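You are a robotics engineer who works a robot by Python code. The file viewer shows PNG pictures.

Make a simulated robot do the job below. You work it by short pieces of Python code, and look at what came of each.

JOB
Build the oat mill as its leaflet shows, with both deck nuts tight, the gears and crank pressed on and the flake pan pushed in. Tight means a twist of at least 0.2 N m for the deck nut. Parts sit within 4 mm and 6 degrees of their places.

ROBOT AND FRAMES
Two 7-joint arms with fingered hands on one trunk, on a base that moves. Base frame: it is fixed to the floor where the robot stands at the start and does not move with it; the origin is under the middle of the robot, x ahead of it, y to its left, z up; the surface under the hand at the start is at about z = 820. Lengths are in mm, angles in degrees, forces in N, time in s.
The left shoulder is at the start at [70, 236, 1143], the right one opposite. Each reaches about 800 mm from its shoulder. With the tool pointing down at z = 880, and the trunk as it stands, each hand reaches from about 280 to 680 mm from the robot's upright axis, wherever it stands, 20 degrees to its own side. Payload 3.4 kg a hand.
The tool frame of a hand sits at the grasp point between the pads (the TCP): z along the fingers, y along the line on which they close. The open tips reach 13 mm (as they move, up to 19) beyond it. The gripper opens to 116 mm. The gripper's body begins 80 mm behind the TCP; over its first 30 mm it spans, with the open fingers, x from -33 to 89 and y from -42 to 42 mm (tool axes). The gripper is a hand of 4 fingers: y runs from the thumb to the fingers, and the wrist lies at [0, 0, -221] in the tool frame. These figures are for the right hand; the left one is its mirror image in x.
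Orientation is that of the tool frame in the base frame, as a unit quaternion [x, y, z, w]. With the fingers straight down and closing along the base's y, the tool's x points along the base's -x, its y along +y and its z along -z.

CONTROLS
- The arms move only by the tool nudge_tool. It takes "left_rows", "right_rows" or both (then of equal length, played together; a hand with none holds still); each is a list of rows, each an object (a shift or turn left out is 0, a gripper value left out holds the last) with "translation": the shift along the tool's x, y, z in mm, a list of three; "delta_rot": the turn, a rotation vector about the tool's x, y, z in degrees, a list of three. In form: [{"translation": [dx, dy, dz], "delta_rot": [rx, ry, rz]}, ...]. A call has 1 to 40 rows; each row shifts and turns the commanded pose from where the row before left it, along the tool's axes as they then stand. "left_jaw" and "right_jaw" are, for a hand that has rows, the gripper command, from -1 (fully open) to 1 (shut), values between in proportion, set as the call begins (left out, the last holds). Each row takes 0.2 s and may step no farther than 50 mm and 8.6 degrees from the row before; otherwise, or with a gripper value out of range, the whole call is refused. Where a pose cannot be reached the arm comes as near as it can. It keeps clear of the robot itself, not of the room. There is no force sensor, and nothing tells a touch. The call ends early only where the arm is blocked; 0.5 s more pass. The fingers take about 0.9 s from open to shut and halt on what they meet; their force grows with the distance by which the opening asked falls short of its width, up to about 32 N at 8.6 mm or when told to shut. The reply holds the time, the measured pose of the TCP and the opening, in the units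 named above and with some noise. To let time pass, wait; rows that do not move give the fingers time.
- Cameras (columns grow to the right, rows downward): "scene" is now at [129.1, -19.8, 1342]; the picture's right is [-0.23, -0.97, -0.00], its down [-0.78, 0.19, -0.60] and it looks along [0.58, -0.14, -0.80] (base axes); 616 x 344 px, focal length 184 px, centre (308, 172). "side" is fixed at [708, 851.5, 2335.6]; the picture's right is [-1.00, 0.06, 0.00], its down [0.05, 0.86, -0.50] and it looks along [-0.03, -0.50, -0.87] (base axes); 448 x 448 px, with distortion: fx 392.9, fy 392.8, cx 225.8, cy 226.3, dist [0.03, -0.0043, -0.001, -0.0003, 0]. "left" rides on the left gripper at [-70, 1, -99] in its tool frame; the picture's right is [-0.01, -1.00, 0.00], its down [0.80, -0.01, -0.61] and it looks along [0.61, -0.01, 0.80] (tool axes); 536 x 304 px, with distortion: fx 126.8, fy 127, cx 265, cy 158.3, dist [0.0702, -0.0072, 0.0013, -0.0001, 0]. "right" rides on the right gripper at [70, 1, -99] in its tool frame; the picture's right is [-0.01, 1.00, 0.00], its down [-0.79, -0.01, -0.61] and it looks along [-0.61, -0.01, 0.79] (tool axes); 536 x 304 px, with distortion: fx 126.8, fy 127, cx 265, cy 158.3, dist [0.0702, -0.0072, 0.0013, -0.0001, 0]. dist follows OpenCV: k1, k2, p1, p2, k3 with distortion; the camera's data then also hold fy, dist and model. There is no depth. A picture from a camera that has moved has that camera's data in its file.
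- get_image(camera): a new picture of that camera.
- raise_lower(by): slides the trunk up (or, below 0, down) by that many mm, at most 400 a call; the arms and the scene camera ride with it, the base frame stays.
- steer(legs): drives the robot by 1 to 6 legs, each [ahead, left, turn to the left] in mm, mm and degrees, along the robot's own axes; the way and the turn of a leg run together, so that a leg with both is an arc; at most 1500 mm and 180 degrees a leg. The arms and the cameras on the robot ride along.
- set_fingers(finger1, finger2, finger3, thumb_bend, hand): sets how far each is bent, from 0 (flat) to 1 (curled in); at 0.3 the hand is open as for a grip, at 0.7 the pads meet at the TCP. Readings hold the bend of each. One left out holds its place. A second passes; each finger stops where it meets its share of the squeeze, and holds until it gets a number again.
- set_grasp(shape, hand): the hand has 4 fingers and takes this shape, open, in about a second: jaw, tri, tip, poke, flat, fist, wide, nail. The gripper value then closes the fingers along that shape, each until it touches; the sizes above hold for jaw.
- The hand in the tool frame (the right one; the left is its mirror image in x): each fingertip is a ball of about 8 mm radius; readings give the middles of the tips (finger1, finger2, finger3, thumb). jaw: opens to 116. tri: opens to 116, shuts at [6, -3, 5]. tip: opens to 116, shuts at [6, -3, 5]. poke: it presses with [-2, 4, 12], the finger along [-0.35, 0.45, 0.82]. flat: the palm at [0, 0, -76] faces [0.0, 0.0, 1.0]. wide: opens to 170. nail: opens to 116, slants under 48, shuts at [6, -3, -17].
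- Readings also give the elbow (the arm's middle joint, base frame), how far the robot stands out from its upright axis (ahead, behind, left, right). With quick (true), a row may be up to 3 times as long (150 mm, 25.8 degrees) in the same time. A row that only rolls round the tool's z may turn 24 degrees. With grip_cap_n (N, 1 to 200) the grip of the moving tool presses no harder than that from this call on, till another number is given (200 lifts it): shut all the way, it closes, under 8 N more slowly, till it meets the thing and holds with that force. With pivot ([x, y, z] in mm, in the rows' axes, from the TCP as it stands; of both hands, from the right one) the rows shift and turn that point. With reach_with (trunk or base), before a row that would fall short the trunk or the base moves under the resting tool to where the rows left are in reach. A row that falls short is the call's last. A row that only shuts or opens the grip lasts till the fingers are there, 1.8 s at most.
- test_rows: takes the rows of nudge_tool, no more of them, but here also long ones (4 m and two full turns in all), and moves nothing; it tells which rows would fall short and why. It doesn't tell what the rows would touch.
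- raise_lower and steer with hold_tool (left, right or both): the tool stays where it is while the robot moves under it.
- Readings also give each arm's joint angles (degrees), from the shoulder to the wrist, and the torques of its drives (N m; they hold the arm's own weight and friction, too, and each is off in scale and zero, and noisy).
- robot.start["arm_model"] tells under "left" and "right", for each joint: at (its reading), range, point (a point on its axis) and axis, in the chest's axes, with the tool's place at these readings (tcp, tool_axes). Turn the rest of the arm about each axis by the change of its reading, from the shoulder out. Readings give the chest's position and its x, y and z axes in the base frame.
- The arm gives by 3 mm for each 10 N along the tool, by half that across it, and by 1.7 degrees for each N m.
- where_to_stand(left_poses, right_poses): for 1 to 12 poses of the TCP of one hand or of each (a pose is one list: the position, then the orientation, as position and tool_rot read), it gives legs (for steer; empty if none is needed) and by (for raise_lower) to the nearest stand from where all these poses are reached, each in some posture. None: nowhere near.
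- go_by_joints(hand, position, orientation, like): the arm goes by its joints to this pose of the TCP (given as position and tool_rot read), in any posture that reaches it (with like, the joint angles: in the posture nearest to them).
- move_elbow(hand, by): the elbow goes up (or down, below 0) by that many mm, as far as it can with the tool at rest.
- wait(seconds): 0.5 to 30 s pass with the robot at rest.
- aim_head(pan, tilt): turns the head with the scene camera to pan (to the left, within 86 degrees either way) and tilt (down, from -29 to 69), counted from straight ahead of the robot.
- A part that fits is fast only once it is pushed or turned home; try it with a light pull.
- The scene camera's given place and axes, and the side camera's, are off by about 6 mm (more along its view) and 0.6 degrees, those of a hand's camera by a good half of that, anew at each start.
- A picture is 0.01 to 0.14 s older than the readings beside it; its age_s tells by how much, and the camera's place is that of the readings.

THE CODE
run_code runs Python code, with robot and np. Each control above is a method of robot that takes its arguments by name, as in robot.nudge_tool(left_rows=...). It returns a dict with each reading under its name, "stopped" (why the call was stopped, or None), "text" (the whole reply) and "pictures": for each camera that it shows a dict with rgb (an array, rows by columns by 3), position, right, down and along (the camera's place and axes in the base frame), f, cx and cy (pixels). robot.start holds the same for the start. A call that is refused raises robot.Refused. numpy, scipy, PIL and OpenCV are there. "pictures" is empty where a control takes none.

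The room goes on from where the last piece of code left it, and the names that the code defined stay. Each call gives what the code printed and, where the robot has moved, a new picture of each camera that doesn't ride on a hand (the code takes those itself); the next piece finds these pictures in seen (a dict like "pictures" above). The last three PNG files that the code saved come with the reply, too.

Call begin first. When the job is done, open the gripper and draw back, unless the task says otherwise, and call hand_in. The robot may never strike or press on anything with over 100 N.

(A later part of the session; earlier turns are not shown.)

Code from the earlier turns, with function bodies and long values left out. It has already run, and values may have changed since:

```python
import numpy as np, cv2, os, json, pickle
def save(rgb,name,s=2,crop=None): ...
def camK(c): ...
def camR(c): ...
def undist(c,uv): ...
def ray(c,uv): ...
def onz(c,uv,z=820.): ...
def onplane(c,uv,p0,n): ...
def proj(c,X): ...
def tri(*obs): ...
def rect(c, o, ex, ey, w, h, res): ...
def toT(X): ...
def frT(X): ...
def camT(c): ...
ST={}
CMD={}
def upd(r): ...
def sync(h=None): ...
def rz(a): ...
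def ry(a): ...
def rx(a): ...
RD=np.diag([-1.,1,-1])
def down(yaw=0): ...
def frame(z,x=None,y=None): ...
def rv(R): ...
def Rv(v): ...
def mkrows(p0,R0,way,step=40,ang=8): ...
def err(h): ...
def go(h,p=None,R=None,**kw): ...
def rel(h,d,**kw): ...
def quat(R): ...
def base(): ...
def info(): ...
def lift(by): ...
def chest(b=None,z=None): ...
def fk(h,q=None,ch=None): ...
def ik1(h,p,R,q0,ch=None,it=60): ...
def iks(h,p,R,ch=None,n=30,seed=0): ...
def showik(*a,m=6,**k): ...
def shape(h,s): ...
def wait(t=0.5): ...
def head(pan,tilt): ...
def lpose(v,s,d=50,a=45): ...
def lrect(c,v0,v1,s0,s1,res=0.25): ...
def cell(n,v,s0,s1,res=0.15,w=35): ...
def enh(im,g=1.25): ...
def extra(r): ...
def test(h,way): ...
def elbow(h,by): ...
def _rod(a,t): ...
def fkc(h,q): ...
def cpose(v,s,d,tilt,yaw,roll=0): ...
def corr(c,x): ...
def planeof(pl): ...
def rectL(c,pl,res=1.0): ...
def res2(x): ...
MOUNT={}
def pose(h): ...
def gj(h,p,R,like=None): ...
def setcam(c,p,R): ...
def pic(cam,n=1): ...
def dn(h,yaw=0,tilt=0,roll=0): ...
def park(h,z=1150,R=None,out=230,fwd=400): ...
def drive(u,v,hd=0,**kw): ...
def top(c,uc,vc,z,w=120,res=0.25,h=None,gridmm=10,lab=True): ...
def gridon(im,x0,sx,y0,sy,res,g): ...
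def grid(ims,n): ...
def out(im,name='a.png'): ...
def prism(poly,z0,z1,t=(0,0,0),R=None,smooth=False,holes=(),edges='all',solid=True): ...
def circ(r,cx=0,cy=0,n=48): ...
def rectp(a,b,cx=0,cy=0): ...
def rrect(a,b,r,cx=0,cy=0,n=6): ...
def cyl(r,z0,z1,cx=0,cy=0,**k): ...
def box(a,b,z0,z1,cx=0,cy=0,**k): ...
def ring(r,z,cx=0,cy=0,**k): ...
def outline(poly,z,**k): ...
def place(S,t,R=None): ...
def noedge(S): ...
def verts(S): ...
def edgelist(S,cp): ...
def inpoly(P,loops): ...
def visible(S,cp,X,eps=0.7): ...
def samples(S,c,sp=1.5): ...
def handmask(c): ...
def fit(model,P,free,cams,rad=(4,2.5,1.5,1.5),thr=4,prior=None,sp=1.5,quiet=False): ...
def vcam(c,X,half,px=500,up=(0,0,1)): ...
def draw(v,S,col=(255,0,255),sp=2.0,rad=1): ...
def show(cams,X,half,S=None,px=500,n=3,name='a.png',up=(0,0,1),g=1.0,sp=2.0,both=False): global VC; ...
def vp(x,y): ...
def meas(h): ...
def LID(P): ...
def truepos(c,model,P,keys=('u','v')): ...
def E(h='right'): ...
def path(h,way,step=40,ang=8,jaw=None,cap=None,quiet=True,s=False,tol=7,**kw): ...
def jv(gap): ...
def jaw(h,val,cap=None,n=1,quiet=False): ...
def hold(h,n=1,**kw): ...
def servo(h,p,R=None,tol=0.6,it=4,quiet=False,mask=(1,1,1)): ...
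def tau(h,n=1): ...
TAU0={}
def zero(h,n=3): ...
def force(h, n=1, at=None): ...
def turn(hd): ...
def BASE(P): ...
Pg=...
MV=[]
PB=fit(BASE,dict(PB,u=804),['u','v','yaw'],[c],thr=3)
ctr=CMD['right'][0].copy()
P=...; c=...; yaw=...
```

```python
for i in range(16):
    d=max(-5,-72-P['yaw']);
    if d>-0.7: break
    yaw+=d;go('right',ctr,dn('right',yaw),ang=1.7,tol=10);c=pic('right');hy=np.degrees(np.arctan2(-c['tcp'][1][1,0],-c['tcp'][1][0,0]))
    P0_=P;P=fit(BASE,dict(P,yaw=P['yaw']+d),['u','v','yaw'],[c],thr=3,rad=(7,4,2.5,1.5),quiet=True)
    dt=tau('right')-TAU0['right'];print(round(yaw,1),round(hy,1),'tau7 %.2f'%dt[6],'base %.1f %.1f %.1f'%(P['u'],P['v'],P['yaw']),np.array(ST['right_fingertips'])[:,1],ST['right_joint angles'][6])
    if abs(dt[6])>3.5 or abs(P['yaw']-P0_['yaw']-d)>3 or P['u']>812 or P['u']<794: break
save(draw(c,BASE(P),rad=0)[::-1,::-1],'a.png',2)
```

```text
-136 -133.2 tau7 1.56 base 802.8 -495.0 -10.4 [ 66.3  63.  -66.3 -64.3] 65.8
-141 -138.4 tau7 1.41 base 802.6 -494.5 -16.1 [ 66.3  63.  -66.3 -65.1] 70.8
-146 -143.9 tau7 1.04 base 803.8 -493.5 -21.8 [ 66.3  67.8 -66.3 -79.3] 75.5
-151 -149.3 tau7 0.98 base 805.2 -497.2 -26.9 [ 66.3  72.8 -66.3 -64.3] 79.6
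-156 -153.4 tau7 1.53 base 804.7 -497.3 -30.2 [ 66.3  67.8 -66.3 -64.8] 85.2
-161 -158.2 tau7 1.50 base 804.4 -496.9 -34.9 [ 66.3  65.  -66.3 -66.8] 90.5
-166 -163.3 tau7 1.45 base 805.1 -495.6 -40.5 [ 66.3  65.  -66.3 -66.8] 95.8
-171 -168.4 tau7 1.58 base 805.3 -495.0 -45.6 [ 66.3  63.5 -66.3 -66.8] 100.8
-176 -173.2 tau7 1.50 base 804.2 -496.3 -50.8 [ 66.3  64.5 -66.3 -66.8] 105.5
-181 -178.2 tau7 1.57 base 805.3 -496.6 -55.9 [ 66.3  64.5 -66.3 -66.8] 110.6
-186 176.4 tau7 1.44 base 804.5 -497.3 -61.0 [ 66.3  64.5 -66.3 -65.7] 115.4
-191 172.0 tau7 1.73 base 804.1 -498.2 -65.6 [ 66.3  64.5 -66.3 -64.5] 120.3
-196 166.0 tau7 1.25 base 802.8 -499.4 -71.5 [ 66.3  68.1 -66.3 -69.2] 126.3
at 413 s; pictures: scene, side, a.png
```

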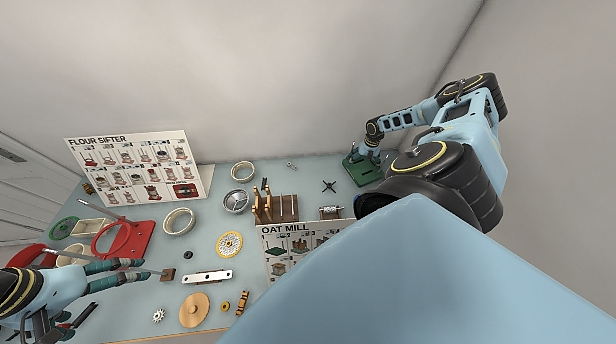

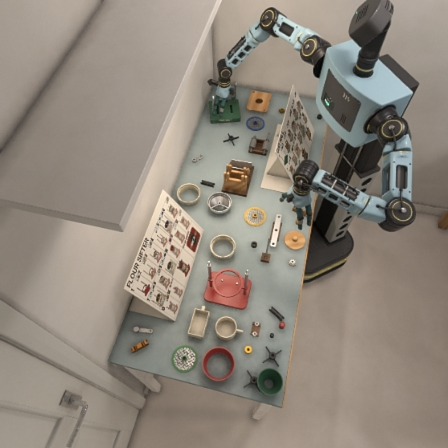

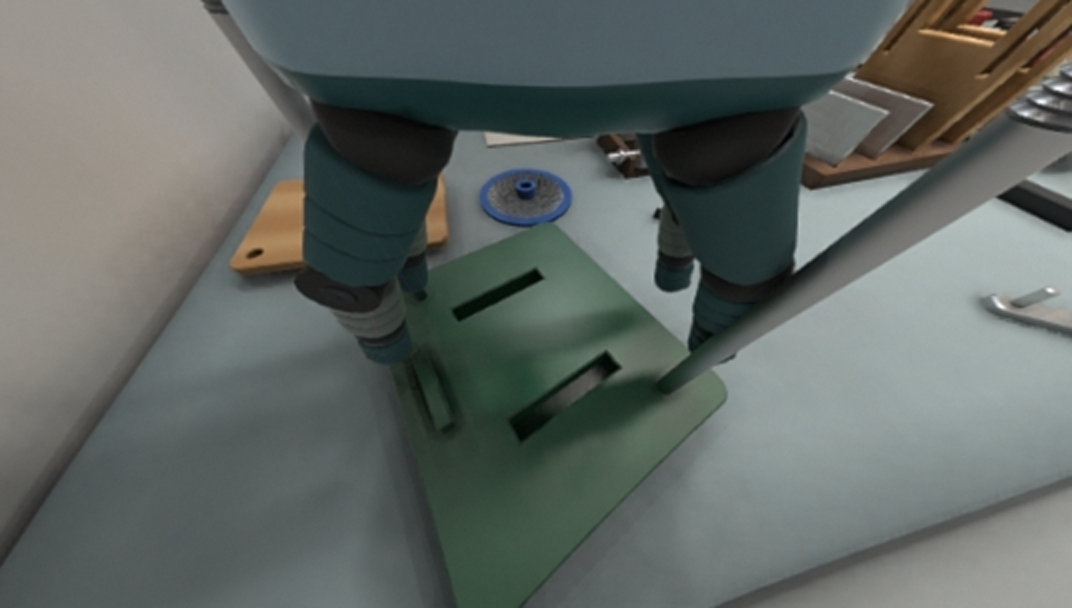

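```python
go('right',ctr,dn('right',-161.5),ang=5,tol=10);wait();BV2=[pic('right',2)]
go('right',ctr+[0,0,60],step=20);wait();BV2.append(pic('right',2))
go('right',ctr+[0,0,135],step=20);wait();BV2.append(pic('right',2))
for p,y in [([800,-500,1020],-70),([790,-500,1020],18),([750,-510,1020],18)]:
    go('right',p,dn('right',y));wait();BV2.append(pic('right',2))
PB=fit(BASE,P,['u','v','yaw','a','b','zt','sl','sw','sy','rr','zr','rx','ry'],BV2,thr=3)
for c in BV2: fit(BASE,PB,['u','v','yaw'],[c],thr=3)
show(BV2,(803,-499,850),(100,85),BASE(PB),px=620,n=3,g=1.4,sp=4)
```

```text
fit u=803.9(0.1) v=-499.4(0.1) yaw=-71.3(0.1) a=70.0(0.1) b=79.7(0.1) zt=850.0(0.2) sl=30.8(0.2) sw=5.4(0.1) sy=36.0(0.1) rr=3.7(0.0) zr=983.4(0.2) rx=41.8(0.1) ry=59.7(0.1) n 5301 med 0.16
fit u=803.9(0.1) v=-499.5(0.1) yaw=-71.3(0.1) n 673 med 0.13
fit u=804.0(0.1) v=-499.1(0.1) yaw=-71.1(0.1) n 892 med 0.14
fit u=803.5(0.1) v=-498.7(0.1) yaw=-70.9(0.1) n 972 med 0.12
fit u=803.6(0.2) v=-499.4(0.1) yaw=-71.2(0.1) n 977 med 0.12
fit u=804.1(0.2) v=-499.4(0.2) yaw=-71.5(0.2) n 885 med 0.18
fit u=804.1(0.2) v=-499.6(0.2) yaw=-71.3(0.2) n 898 med 0.13
at 427 s; pictures: scene, side, a.png
```

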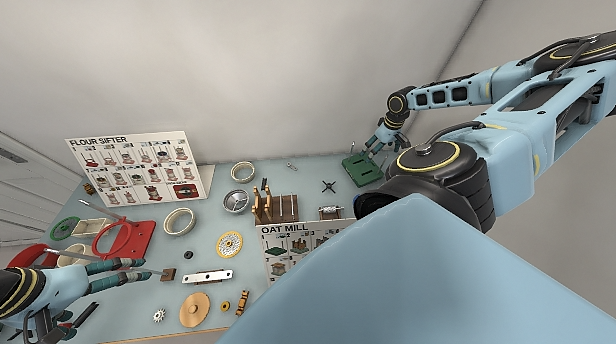

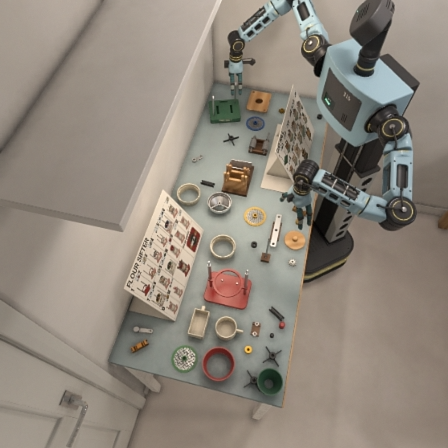

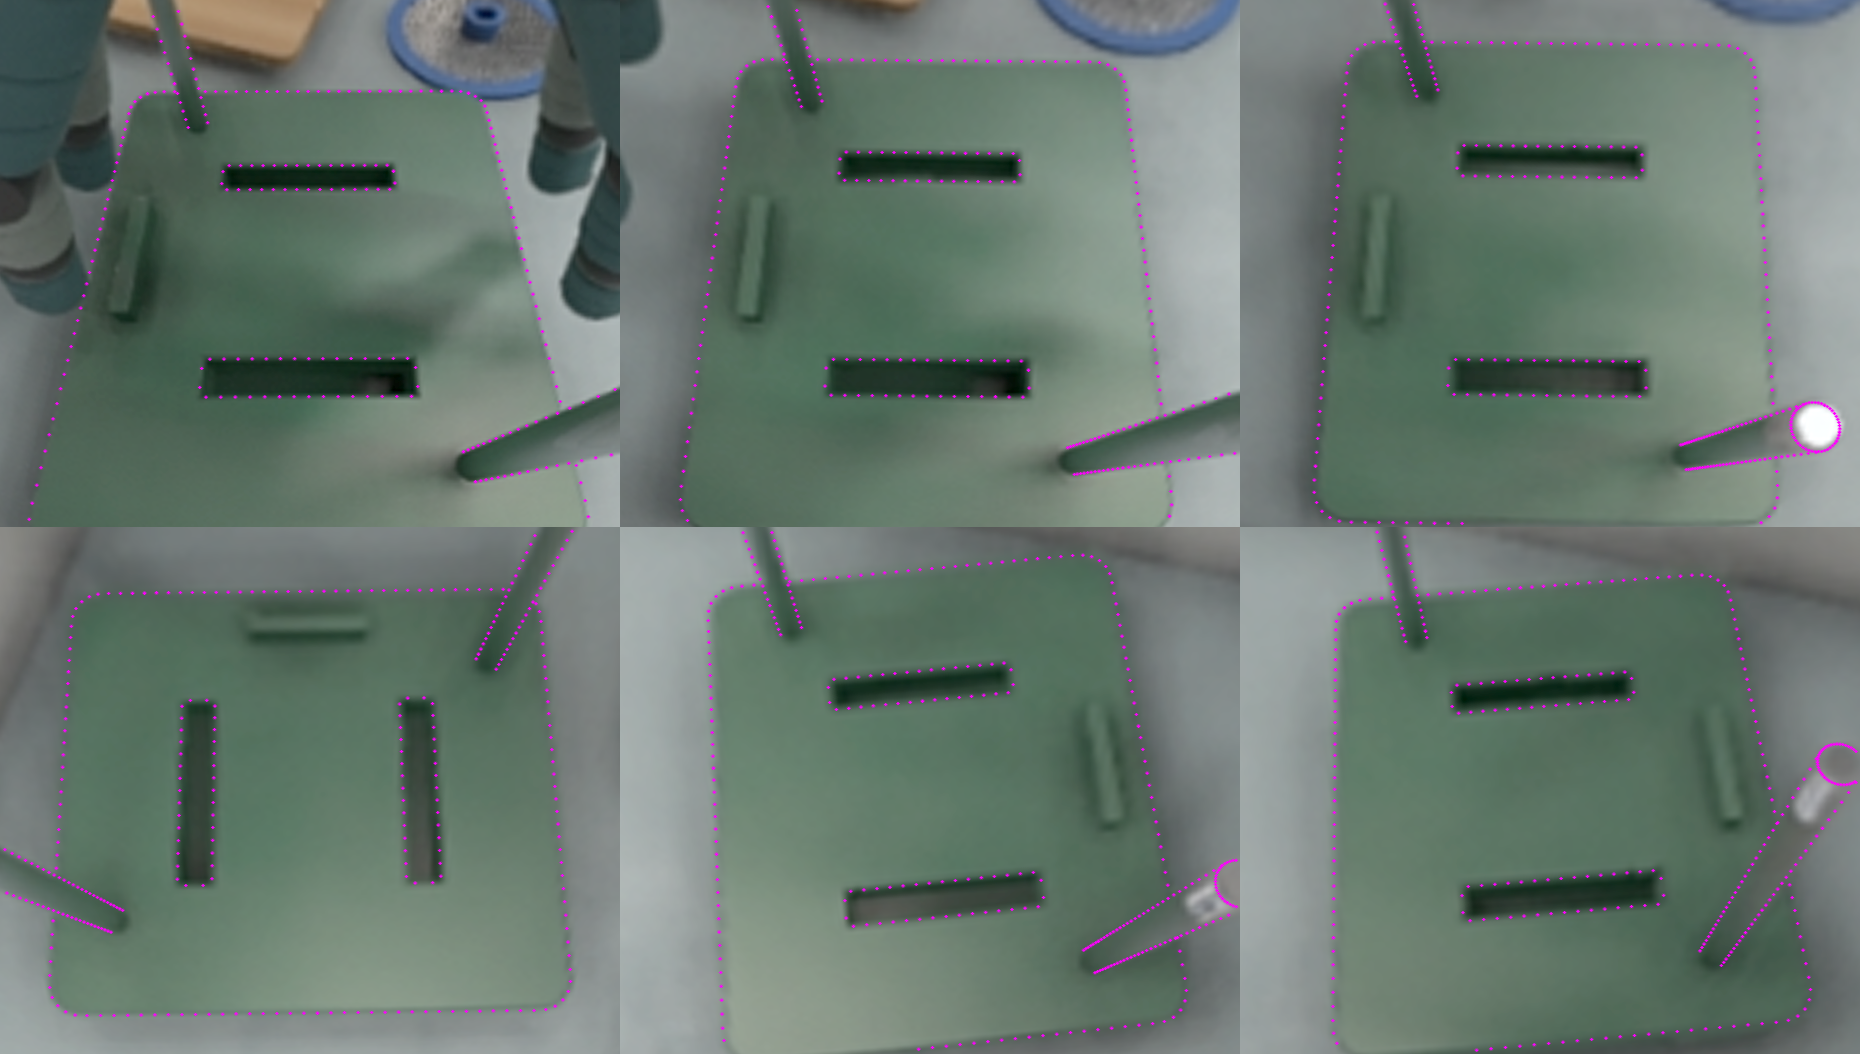

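```python
MO=np.array([803.9,-499.35,850.]);MY=-71.25;MR=rz(MY)
def fM(x,y,z): return MO+MR@np.array([x,y,z],float)
def tM(p): return (np.array(p,float)-MO)@MR
views=[([700,-380,1060],dn('right',40)),([650,-230,1040],dn('right',90)),([650,-150,1030],dn('right',70)),([640,-90,1030],dn('right',0)),([660,-20,1030],dn('right',-30)),([650,60,1030],dn('right',-80))]
if test('right',[(np.array(p,float),R) for p,R in views]):
    RV=[]
    for p,R in views:
        go('right',p,R);wait();RV.append(pic('right',2));print(toT(ST['right_elbow']),ST['right_joint angles'])
    show(RV,(640,-80,890),(130,110),None,px=620,n=3,g=1.2)
```

```text
every row is in reach
[ 527.1 -587.8 1422.8] [49.2, 112.8, -75.2, 127.5, 87.3, -62.1, -72.5]
[ 615.7 -524.4 1328.6] [47.2, 81.7, -67.5, 130.3, 72.1, -78.9, -91.0]
[ 642.3 -454.3 1277.5] [49.5, 62.8, -66.9, 120.2, 67.6, -87.4, -66.0]
[ 644.8 -395.2 1240.7] [49.0, 48.3, -63.1, 111.6, 63.6, -94.3, 5.8]
[ 640.6 -320.9 1225.4] [52.4, 33.1, -61.1, 94.1, 59.1, -97.6, 30.7]
[ 609.5 -236.5 1220.5] [55.2, 14.4, -57.5, 73.8, 50.8, -99.2, 76.3]
at 442 s; pictures: scene, side, a.png
```

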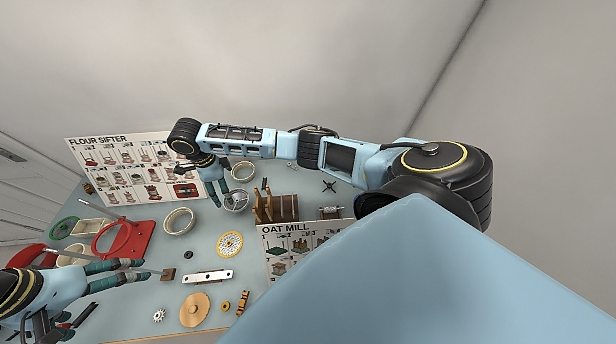

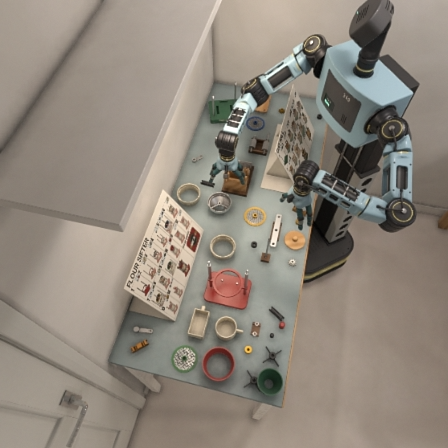

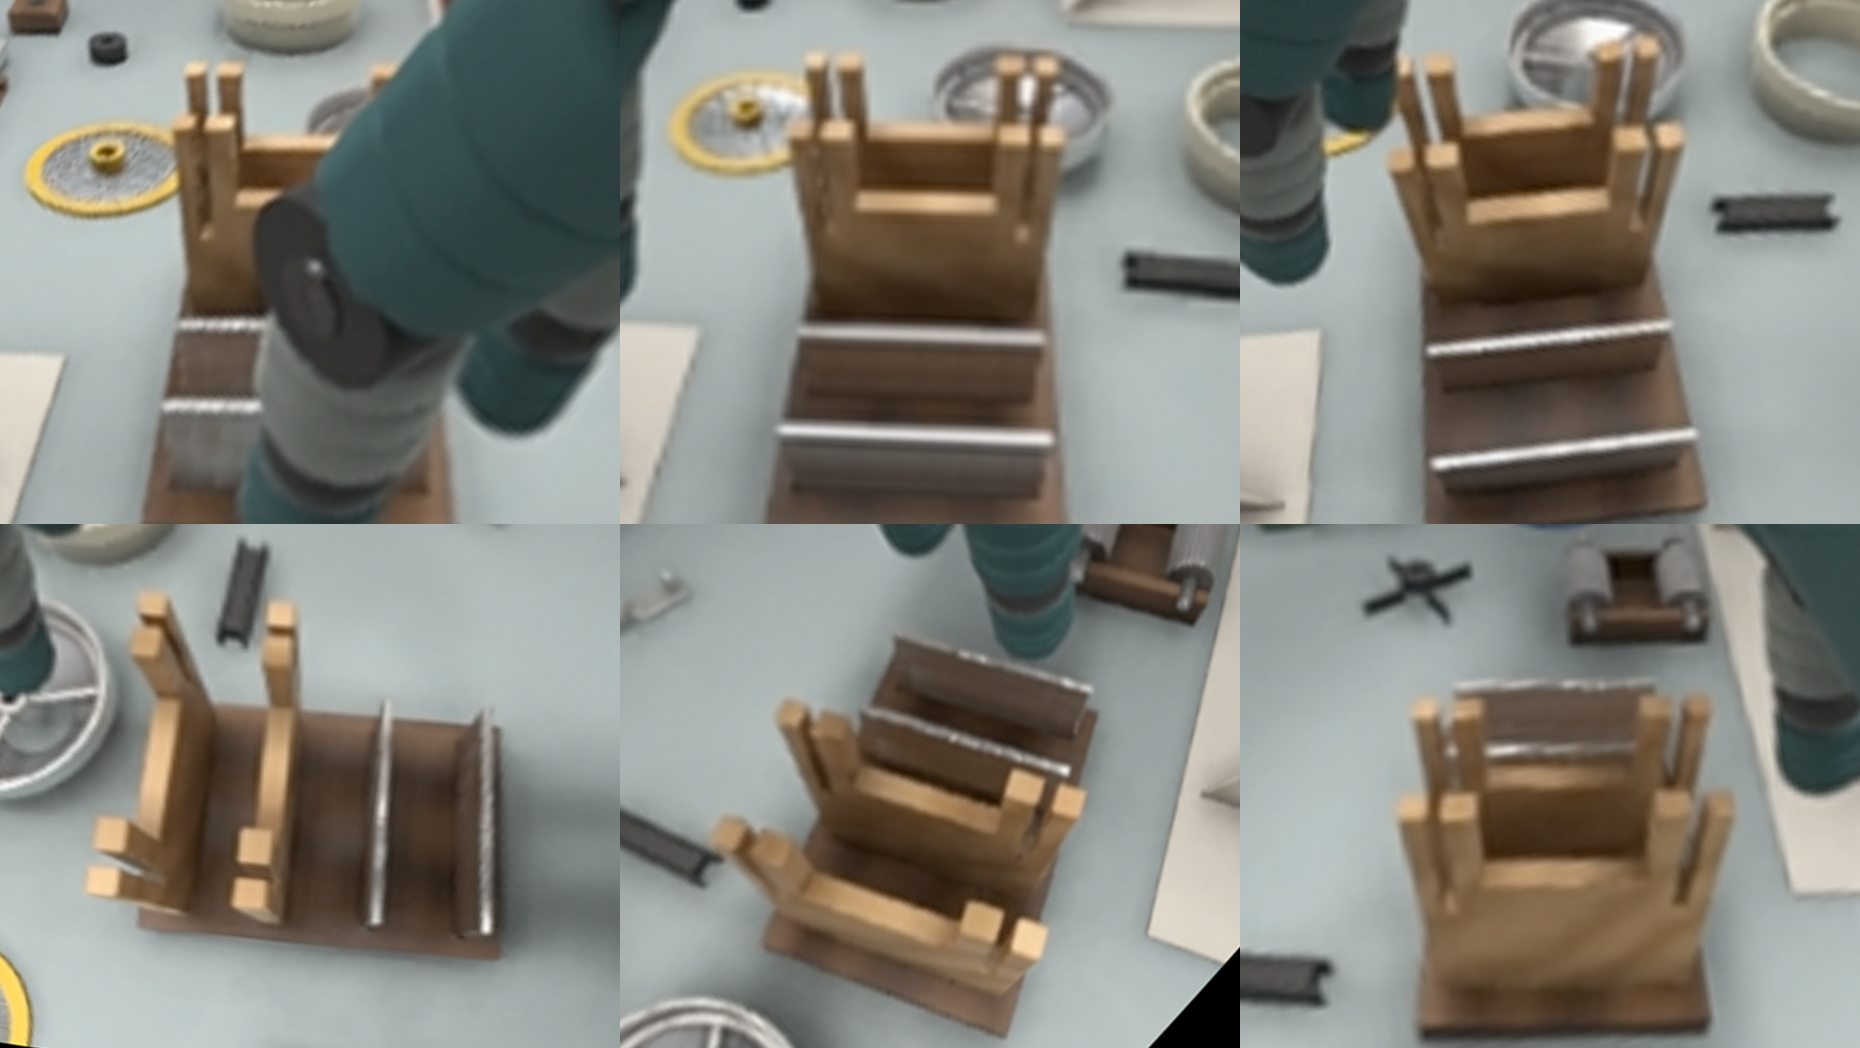

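```python
def T(*pts): 
    X,e=tri(*[vp(*p) for p in pts]);print(X,e);return X
T((105,882),(1030,938),(1718,803));T((152,603),(735,830),(1412,803));T((250,893),(1068,800),(1696,707));T((281,612),(793,712),(1427,709))
T((372,922),(801,331),(1428,352));T((388,703),(1044,338),(1670,326));T((486,932),(780,431),(1435,467));T((488,710),(1053,439),(1695,435))
def face(c,v,uc=643,z1=980,w=140,h=165,res=0.3):
    im=rect(c,(uc-w/2,v,z1),(1,0,0),(0,0,-1),w,h,res).copy();return gridon(im,uc-w/2,1,z1,-1,res,10)
out(grid([face(RV[5],-22),face(RV[1],-71),face(RV[1],-152)],3),'a.png')
```

```text
[588.9 -21.3 945.9] [0.6 1.3 0.7]
[683.7 -21.8 948.6] [2.1 4.2 1.8]
[589.1 -66.  946.2] [1.  0.8 0.8]
[683.9 -66.  948. ] [3.3 1.2 2.1]
[ 587.4 -109.9  879.2] [0.8 3.1 2.4]
[ 685.8 -111.3  881.1] [3.2 2.8 1. ]
[ 587.7 -156.2  880.8] [1.8 1.  1. ]
[ 686.  -156.4  881.5] [3.4 4.2 0.6]
at 442 s; pictures: a.png
```

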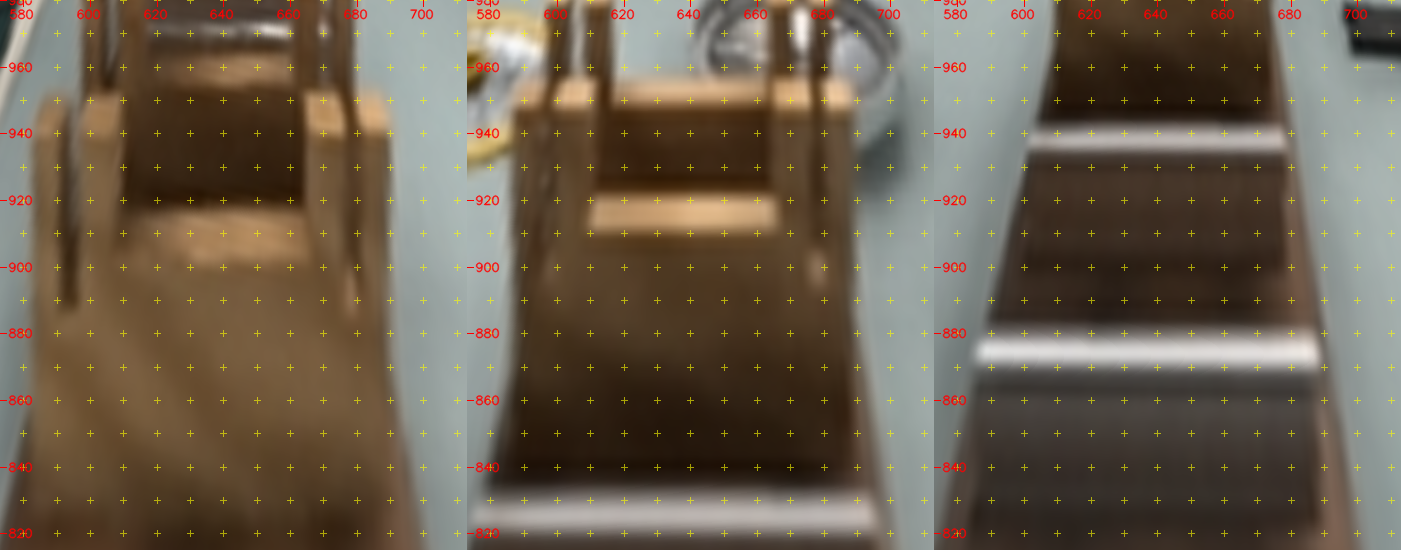

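```python
RX=np.array([[1.,0,0],[0,0,-1],[0,1,0]])  # polygon (x,z), thickness along y
def cheek(D):
    w,ww,wd,sx,sw,sd,hb,tw,tl=[D[k] for k in('w','ww','wd','sx','sw','sd','hb','tw','tl')]
    half=[(ww,-wd),(ww,0),(sx-sw,0),(sx-sw,-sd),(sx+sw,-sd),(sx+sw,0),(w,0),(w,-hb),(tw,-hb),(tw,-hb-tl)]
    poly=half+[(-x,z) for x,z in half[::-1]]
    return [prism(poly,-D['t'],D['t'],R=RX)]
def guard(D):
    w,hh,n0,n1,nd=[D[k] for k in('gw','gh','n0','n1','nd')]
    half=[(w,0),(w,-hh),(n1,-hh),(n1,-hh+nd),(n0,-hh+nd),(n0,-hh)]
    poly=half+[(-x,z) for x,z in half[::-1]]
    return [prism(poly,-D['gt'],D['gt'],R=RX)]
def PR(P,s=''): return rz(P.get('yaw'+s,0))@ry(P.get('ry'+s,0))@rx(P.get('rx'+s,0))
def PT(P,s=''): return np.array([P['u'+s],P['v'+s],P['z'+s]])
def RACK(P):
    S=[box(56,87,820,P['zr'],636,-89,edges='none')]
    for s in '12': S+=place(cheek(P),PT(P,s),PR(P,s))
    for s in '34': S+=place(guard(P),PT(P,s),PR(P,s))
    return S
PK=dict(w=52,ww=27,wd=38,sx=42,sw=2,sd=55,hb=112,tw=29,tl=12,t=4.5,gw=50,gh=58,n0=31,n1=41,nd=8,gt=1.2,zr=836)
for s,v,z in zip('1234',(-21.5,-66,-110.5,-156),(947,947,881,881)): PK.update({'u'+s:636.5,'v'+s:v,'z'+s:z,'yaw'+s:0,'rx'+s:0})
fr=['w','ww','wd','sx','sw','sd','t','gw','gt']+[k+s for s in '1234' for k in('u','v','z','yaw')]+['rx1','rx2']
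PK=fit(RACK,PK,fr,RV[1:],rad=(2.5,1.5,1.2),prior={k:2 for k in fr},sp=2.5)
show(RV,(640,-80,890),(110,95),RACK(PK),px=620,n=3,g=1.2,sp=4)
```

```text
fit w=51.6(0.1) ww=28.1(0.2) wd=36.3(0.4) sx=41.1(0.1) sw=2.8(0.1) sd=54.7(1.6) t=4.9(0.1) gw=49.6(0.3) gt=2.4(0.1) u1=637.0(0.1) v1=-20.7(0.2) z1=947.6(0.3) yaw1=-0.3(0.2) u2=636.9(0.1) v2=-65.7(0.2) z2=947.8(0.3) yaw2=-0.7(0.2) u3=636.6(0.5) v3=-110.6(0.2) z3=881.9(0.3) yaw3=-0.1(0.3) u4=636.5(0.4) v4=-155.6(0.1) z4=882.0(0.3) yaw4=-0.3(0.3) rx1=-0.3(0.3) rx2=-0.2(0.3) n 4188 med 0.2
at 442 s; pictures: a.png
```

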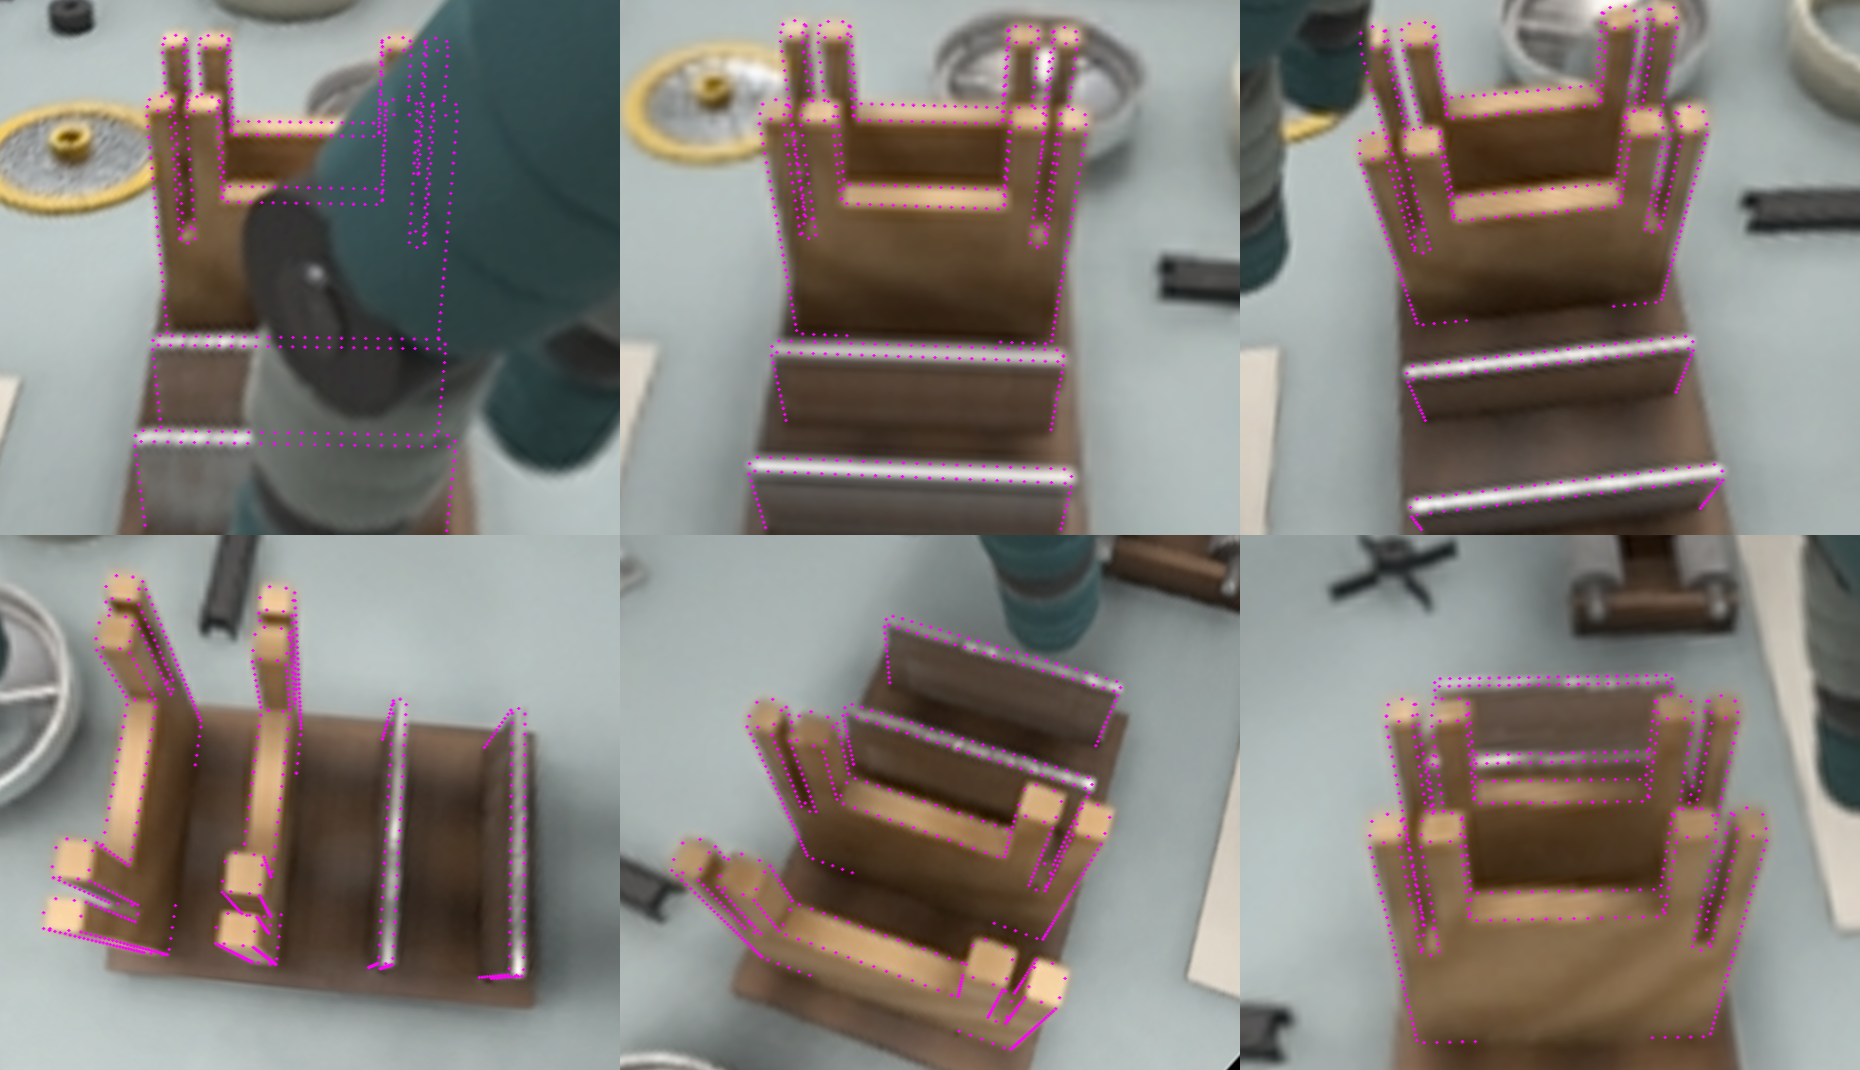

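```python
def descend(h,tgt,R,steps,Fmax=4,verbose=True,axis=(0,0,1),gain=0.7):
    # steps: distances still to go along axis; lateral feedback at each stop
    tgt=np.array(tgt,float);ax=np.array(axis,float);m=meas(h);F0=np.zeros(3)
    for s in steps:
        e=tgt+ax*s-m[0];ea=e@ax;el=e-ax*ea;er=rv(R@m[1].T)
        go(h,CMD[h][0]+ax*ea+gain*el,Rv(0.5*er)@CMD[h][1],step=6,tol=15)
        m=meas(h);F=force(h)
        if verbose: print(' s',s,'e',m[0]-tgt,'F',F)
        if np.linalg.norm(F)>Fmax: print(' force stop',F);return False
    return True
R=dn('right',PK['yaw1']);g=np.array([PK['u1'],PK['v1'],912.5])
go('right',g+[0,0,110],R,jaw=jv(20),cap=200);go('right',g+[0,0,60],R,step=20);servo('right',g+[0,0,55],R,tol=0.8)
c=pic('right',2);P=fit(RACK,PK,['u1','v1','u2','v2'],[c],rad=(3,1.5,1.2));zero('right');print(ST['right_finger_gap'])
if abs(P['u1']-PK['u1'])<2 and abs(P['v1']-PK['v1'])<2:
    descend('right',g,R,[40,28,18,12,8,5,2,0],Fmax=4.5)
c=pic('right',2);save(c['rgb'][::-1,::-1],'a.png',3)
```

```text
servo right [637.3 -21.2 968.1] e [-0.3  0.5 -0.6] [-0.2  0.2 -0.1] n 4
fit u1=637.4(0.2) v1=-20.6(0.1) u2=637.2(0.1) v2=-65.6(0.2) n 1227 med 0.18
20.3
 s 40 e [ 0.3  1.1 40.5] F [ 0.1  0.2 -0.5]
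 s 28 e [ 2.3  1.  27.5] F [ 0.1 -0.3  0.5]
 s 18 e [-0.5 -0.5 16.4] F [ 0.1 -0.3  1.1]
 s 12 e [ 0.9  0.3 12.1] F [ 0.3 -0.2  0.7]
 s 8 e [-0.6  0.4  8.9] F [-0.2  0.3 -0.2]
 s 5 e [-1.3 -1.   4.8] F [ 0.3 -0.3  1.2]
 s 2 e [0.7 0.4 2.8] F [ 0.1 -0.1  0.6]
 s 0 e [-0.6  0.   0.9] F [ 0.3 -0.2  1.3]
at 455 s; pictures: scene, side, a.png
```

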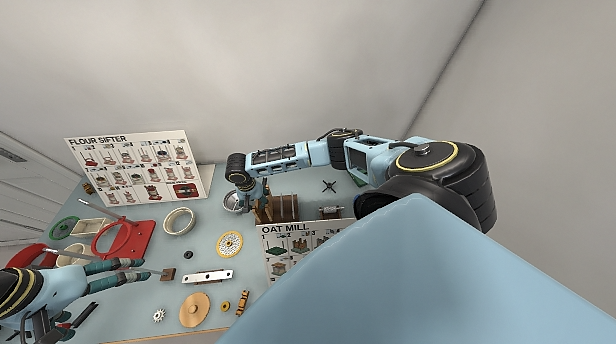

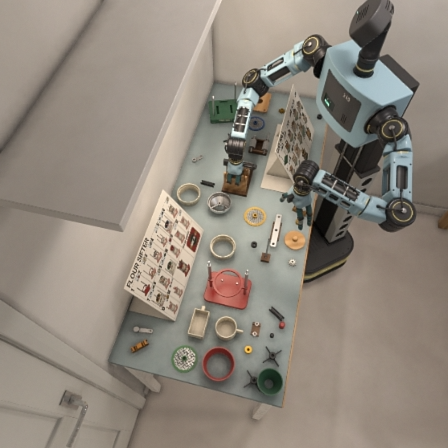

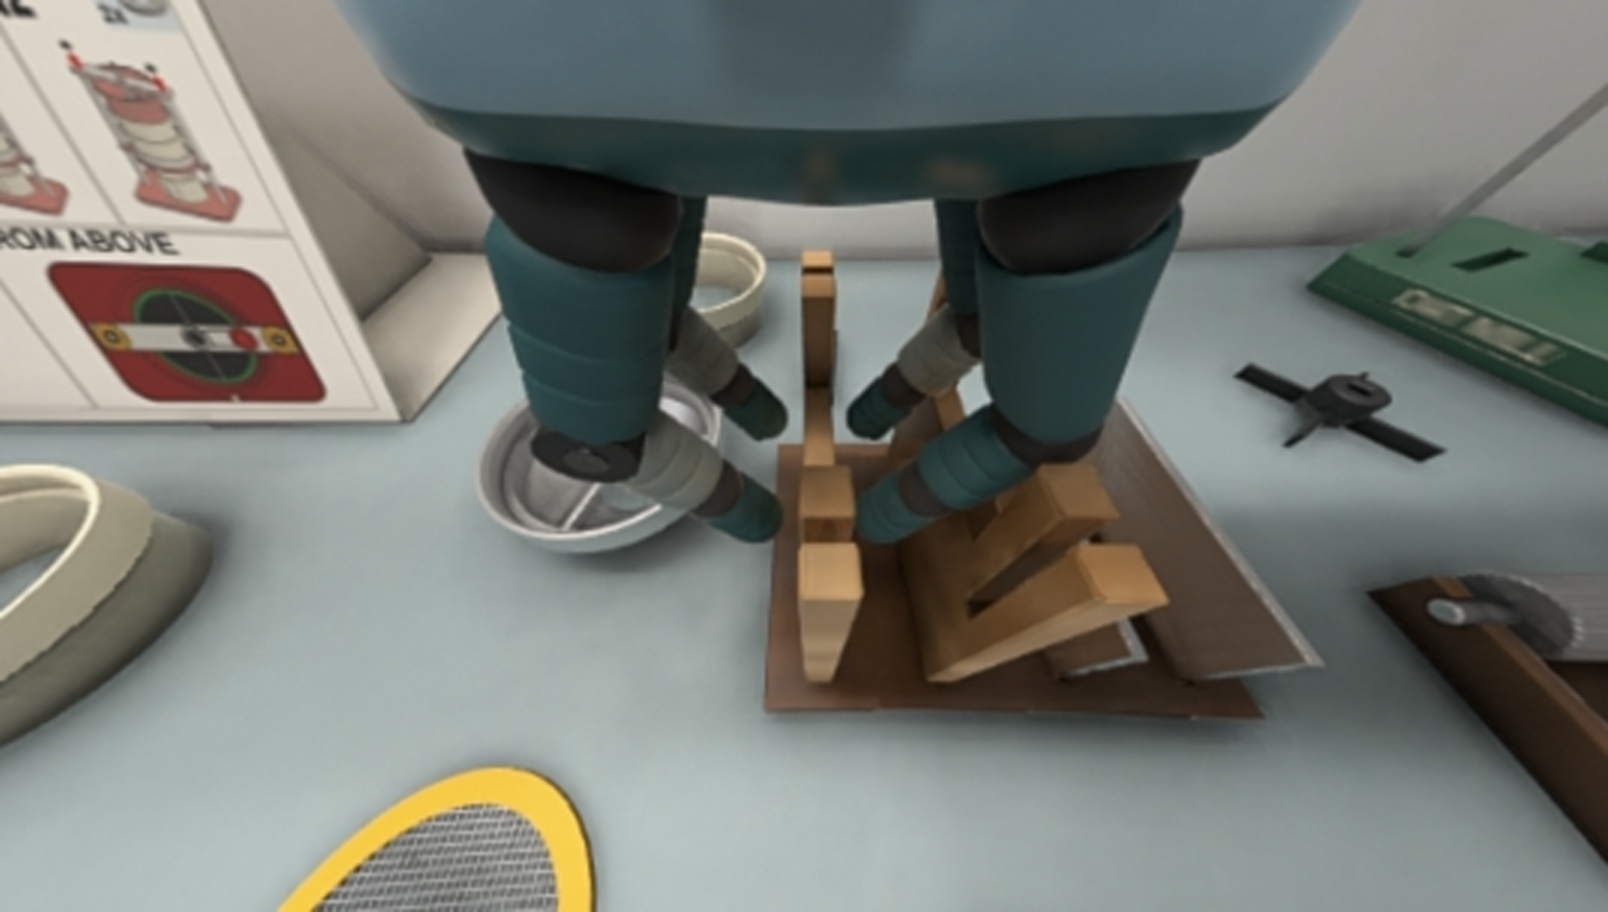

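```python
descend('right',g+[0,0,-2],R,[0],Fmax=4.5)
jaw('right',1,cap=200,n=3);print(force('right',2))
cg=pic('right',2);P=fit(RACK,PK,['u1','v1','z1','yaw1','rx1'],[cg],rad=(3,1.5,1.2));print(cg['tcp'][0])
g2=cg['tcp'][0].copy()
if descend('right',g2,R,[3,8,16,28],Fmax=8):
    rel('right',(0,0,130),step=20);wait();print(ST['right_finger_gap'],ST['right_fingertips'])
    c=pic('right',2);save(c['rgb'][::-1,::-1],'a.png',2)
```

```text
s 0 e [ 0.1  0.6 -1.5] F [-0.  -0.3  1.3]
right jaw 1 gap 6.8 tips [[19.4, 10.0, 4.3], [-19.2, 11.0, 3.9], [-17.9, -9.2, 4.2], [18.8, -9.3, 3.3]]
[ 0.2  0.5 -1. ]
fit u1=636.9(0.2) v1=-17.9(0.1) z1=949.4(0.4) yaw1=-0.1(0.1) rx1=-1.6(0.2) n 760 med 0.24
[637.  -20.6 909.1]
 s 3 e [-0.3 -1.1  2.1] F [ 0.6  1.3 -1.6]
 s 8 e [ 0.2 -1.4  6.8] F [ 0.3  1.1 -2.2]
 s 16 e [-1.   1.7 17.1] F [ 0.   0.4 -1.6]
 s 28 e [ 0.6  1.5 29.2] F [ 0.   0.3 -1.2]
6.9 [[19.4, 10.0, 4.3], [-19.7, 10.0, 4.4], [-17.9, -9.2, 4.2], [18.8, -9.3, 3.3]]
at 463 s; pictures: scene, side, a.png
```

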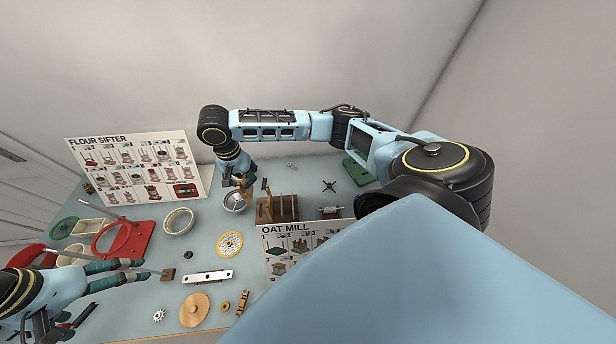

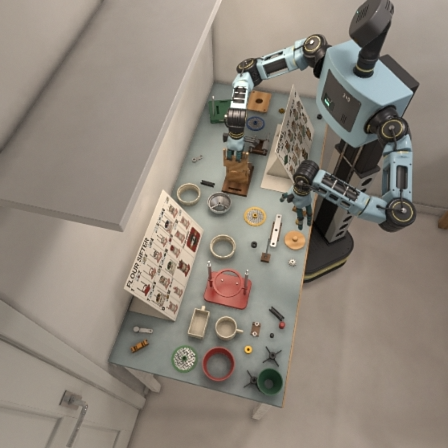

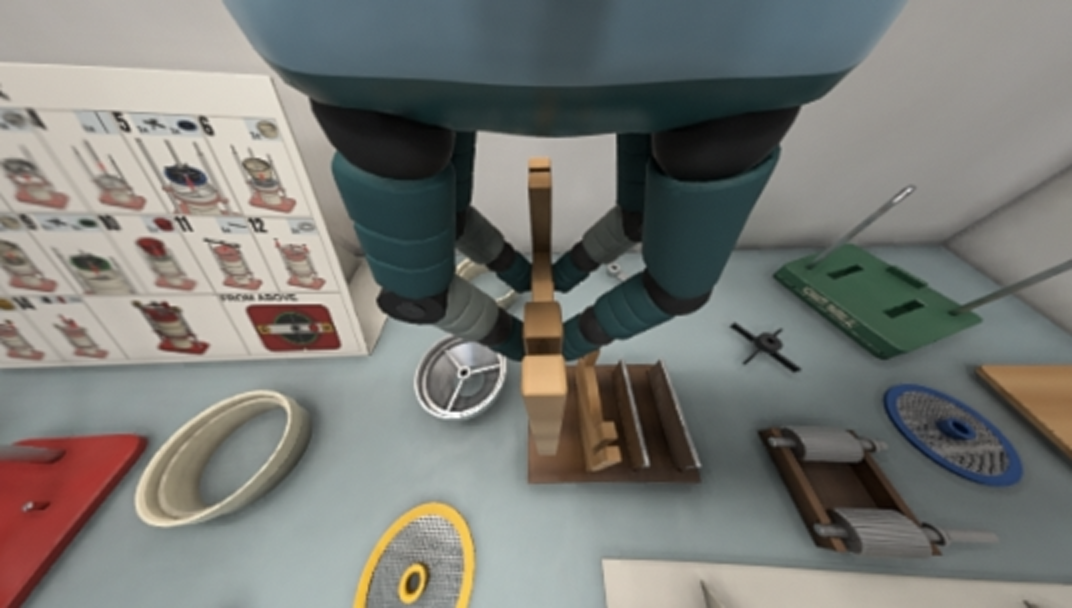

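```python
def lookpose(h,X,az,el,dist,side=(0,0,-1),off=22):
    # camera at azimuth az, elevation el from X; side: where the camera sticks out from the hand
    a,e=np.radians([az,el]);d=-np.array([np.cos(a)*np.cos(e),np.sin(a)*np.cos(e),np.sin(e)])
    m,Rm=MOUNT[h];o=np.radians(off);dt=Rm@np.array([0,-np.sin(o),np.cos(o)]);st=np.array([np.sign(m[0]),0,0.])
    A=frame(dt,x=st);B=frame(d,x=side);R=B@A.T
    return np.array(X,float)-d*dist-R@m,R
def HELD(model):
    def f(P): return place(model(P),(P['x'],P['y'],P['z']),Rv([P['a'],P['b'],P['c']])@P['R0'])
    return f
def intool(c,tcp):
    d=dict(c);p,R=tcp;setcam(d,(np.array(c['position'])-p)@R,R.T@camR(c));return d
def hpose(P): return np.array([P['x'],P['y'],P['z']]),Rv([P['a'],P['b'],P['c']])@P['R0']
X=CMD['right'][0]+[0,0,-25]
pl1=lookpose('left',X,115,20,215);print(pl1[0])
way=[(np.array([420,180,1170]),dn('left',-20)),pl1]
if test('left',way):
    path('left',way);wait();print(toT(ST['left_elbow']),ST['left_joint angles'])
    HV=[]
    for yw in (0,50,-45):
        go('right',None,dn('right',yw));wait();cr=pic('right',2);cl=pic('left',2)
        HV+=[intool(cl,cr['tcp'])]
    HV+=[intool(cr,cr['tcp'])]
    show(HV[:3],(0,0,25),(85,85),None,px=620,up=(0,0,-1),g=1.2)
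```

```text
[ 597.    57.6 1117.8]
every row is in reach
[ 212.5  216.6 1215.2] [52.9, 23.7, -56.1, 80.5, 102.1, -72.7, -155.3]
at 475 s; pictures: scene, side, a.png
```

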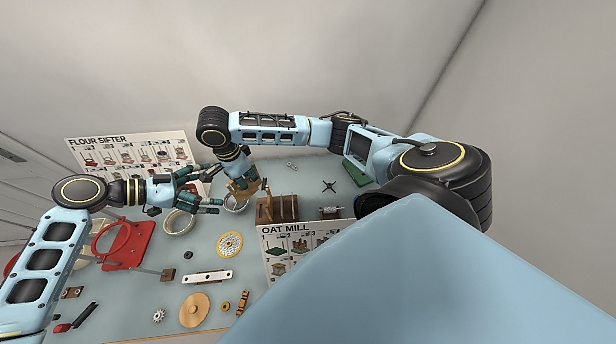

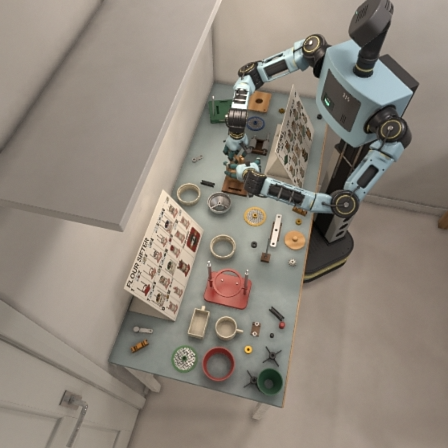

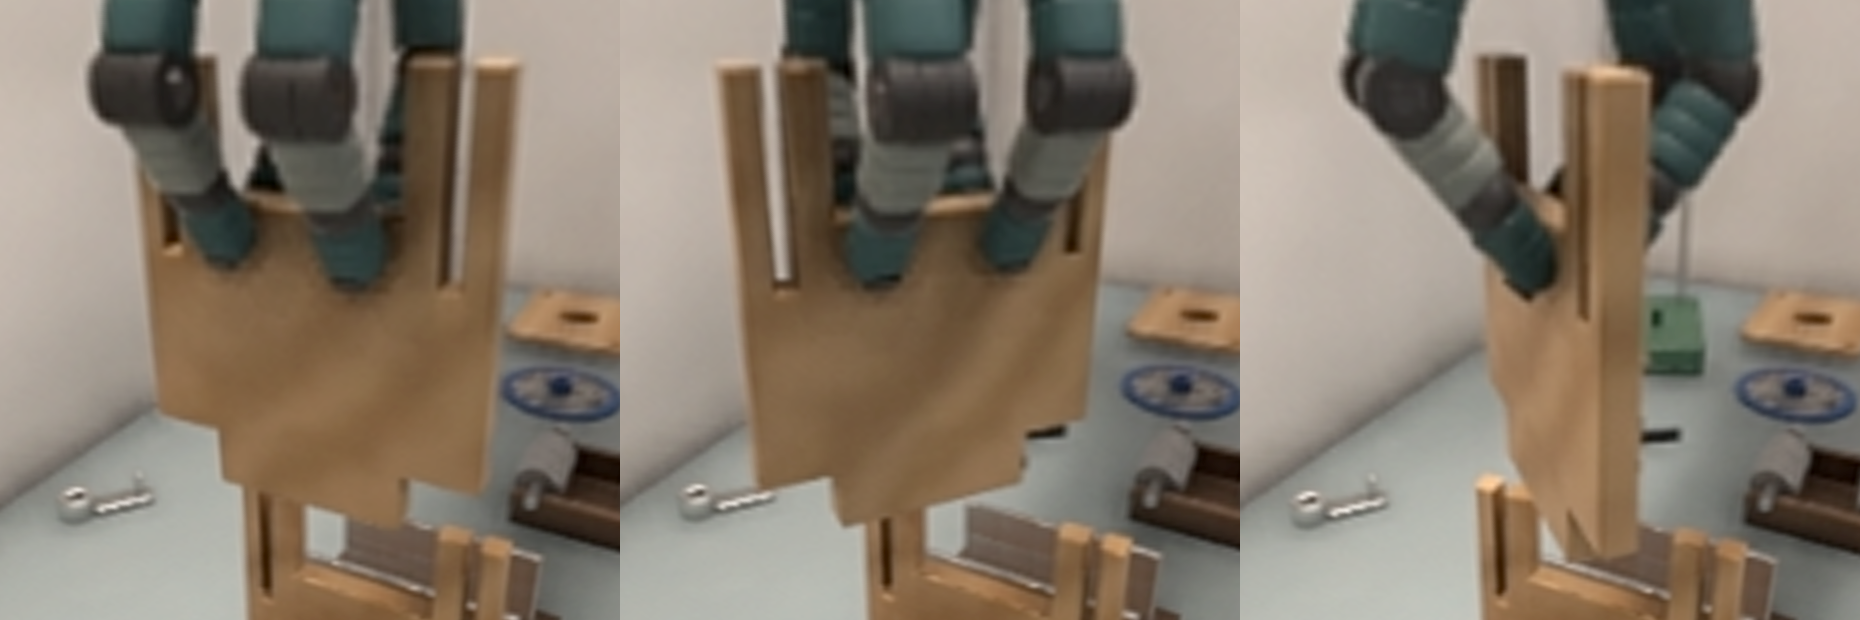

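```python
CH=HELD(cheek)
PC=dict({k:PK[k] for k in('w','ww','wd','sx','sw','sd','hb','tw','tl','t')},x=0,y=0,z=-39,a=0,b=0,c=0,R0=RD,hb=110,tl=15)
PC=fit(CH,PC,['x','y','z','a','b','c','hb','tl'],HV,rad=(4,2.5,1.5))
PC=fit(CH,PC,['x','y','z','a','b','c','w','ww','wd','sx','sw','sd','hb','tw','tl','t'],HV,rad=(2,1.5,1.2))
for c in HV: fit(CH,PC,['x','y','z','a','b','c'],[c],rad=(2,1.2),prior=dict(x=1,y=1,z=1,a=1,b=1,c=1))
show(HV,(0,0,25),(75,85),CH(PC),px=480,n=4,up=(0,0,-1),g=1.2,sp=3)
```

```text
fit x=0.1(0.2) y=1.8(0.1) z=-40.5(0.2) a=0.7(0.1) b=0.1(0.1) c=-0.4(0.1) hb=107.1(0.3) tl=17.8(0.3) n 2228 med 0.27
fit x=-0.1(0.1) y=1.8(0.1) z=-40.1(0.2) a=0.7(0.1) b=0.0(0.1) c=-0.5(0.1) w=50.7(0.2) ww=28.1(0.2) wd=35.5(0.3) sx=40.3(0.1) sw=2.9(0.1) sd=52.0(0.6) hb=106.7(0.3) tw=29.0(0.3) tl=17.8(0.3) t=4.9(0.1) n 2065 med 0.2
fit x=0.0(0.3) y=2.8(0.9) z=-40.7(0.3) a=0.9(0.5) b=0.2(0.2) c=-0.3(0.4) n 600 med 0.13
fit x=0.1(0.3) y=1.5(0.9) z=-39.9(0.3) a=0.7(0.5) b=0.0(0.2) c=-0.5(0.4) n 604 med 0.2
fit x=0.7(1.2) y=2.1(0.4) z=-39.9(0.3) a=0.7(0.2) b=-0.0(0.4) c=-0.4(0.2) n 573 med 0.15
fit x=0.5(0.3) y=1.8(0.1) z=-40.6(0.4) a=0.9(0.2) b=0.5(0.3) c=-0.5(0.1) n 279 med 0.15
at 475 s; pictures: a.png
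```

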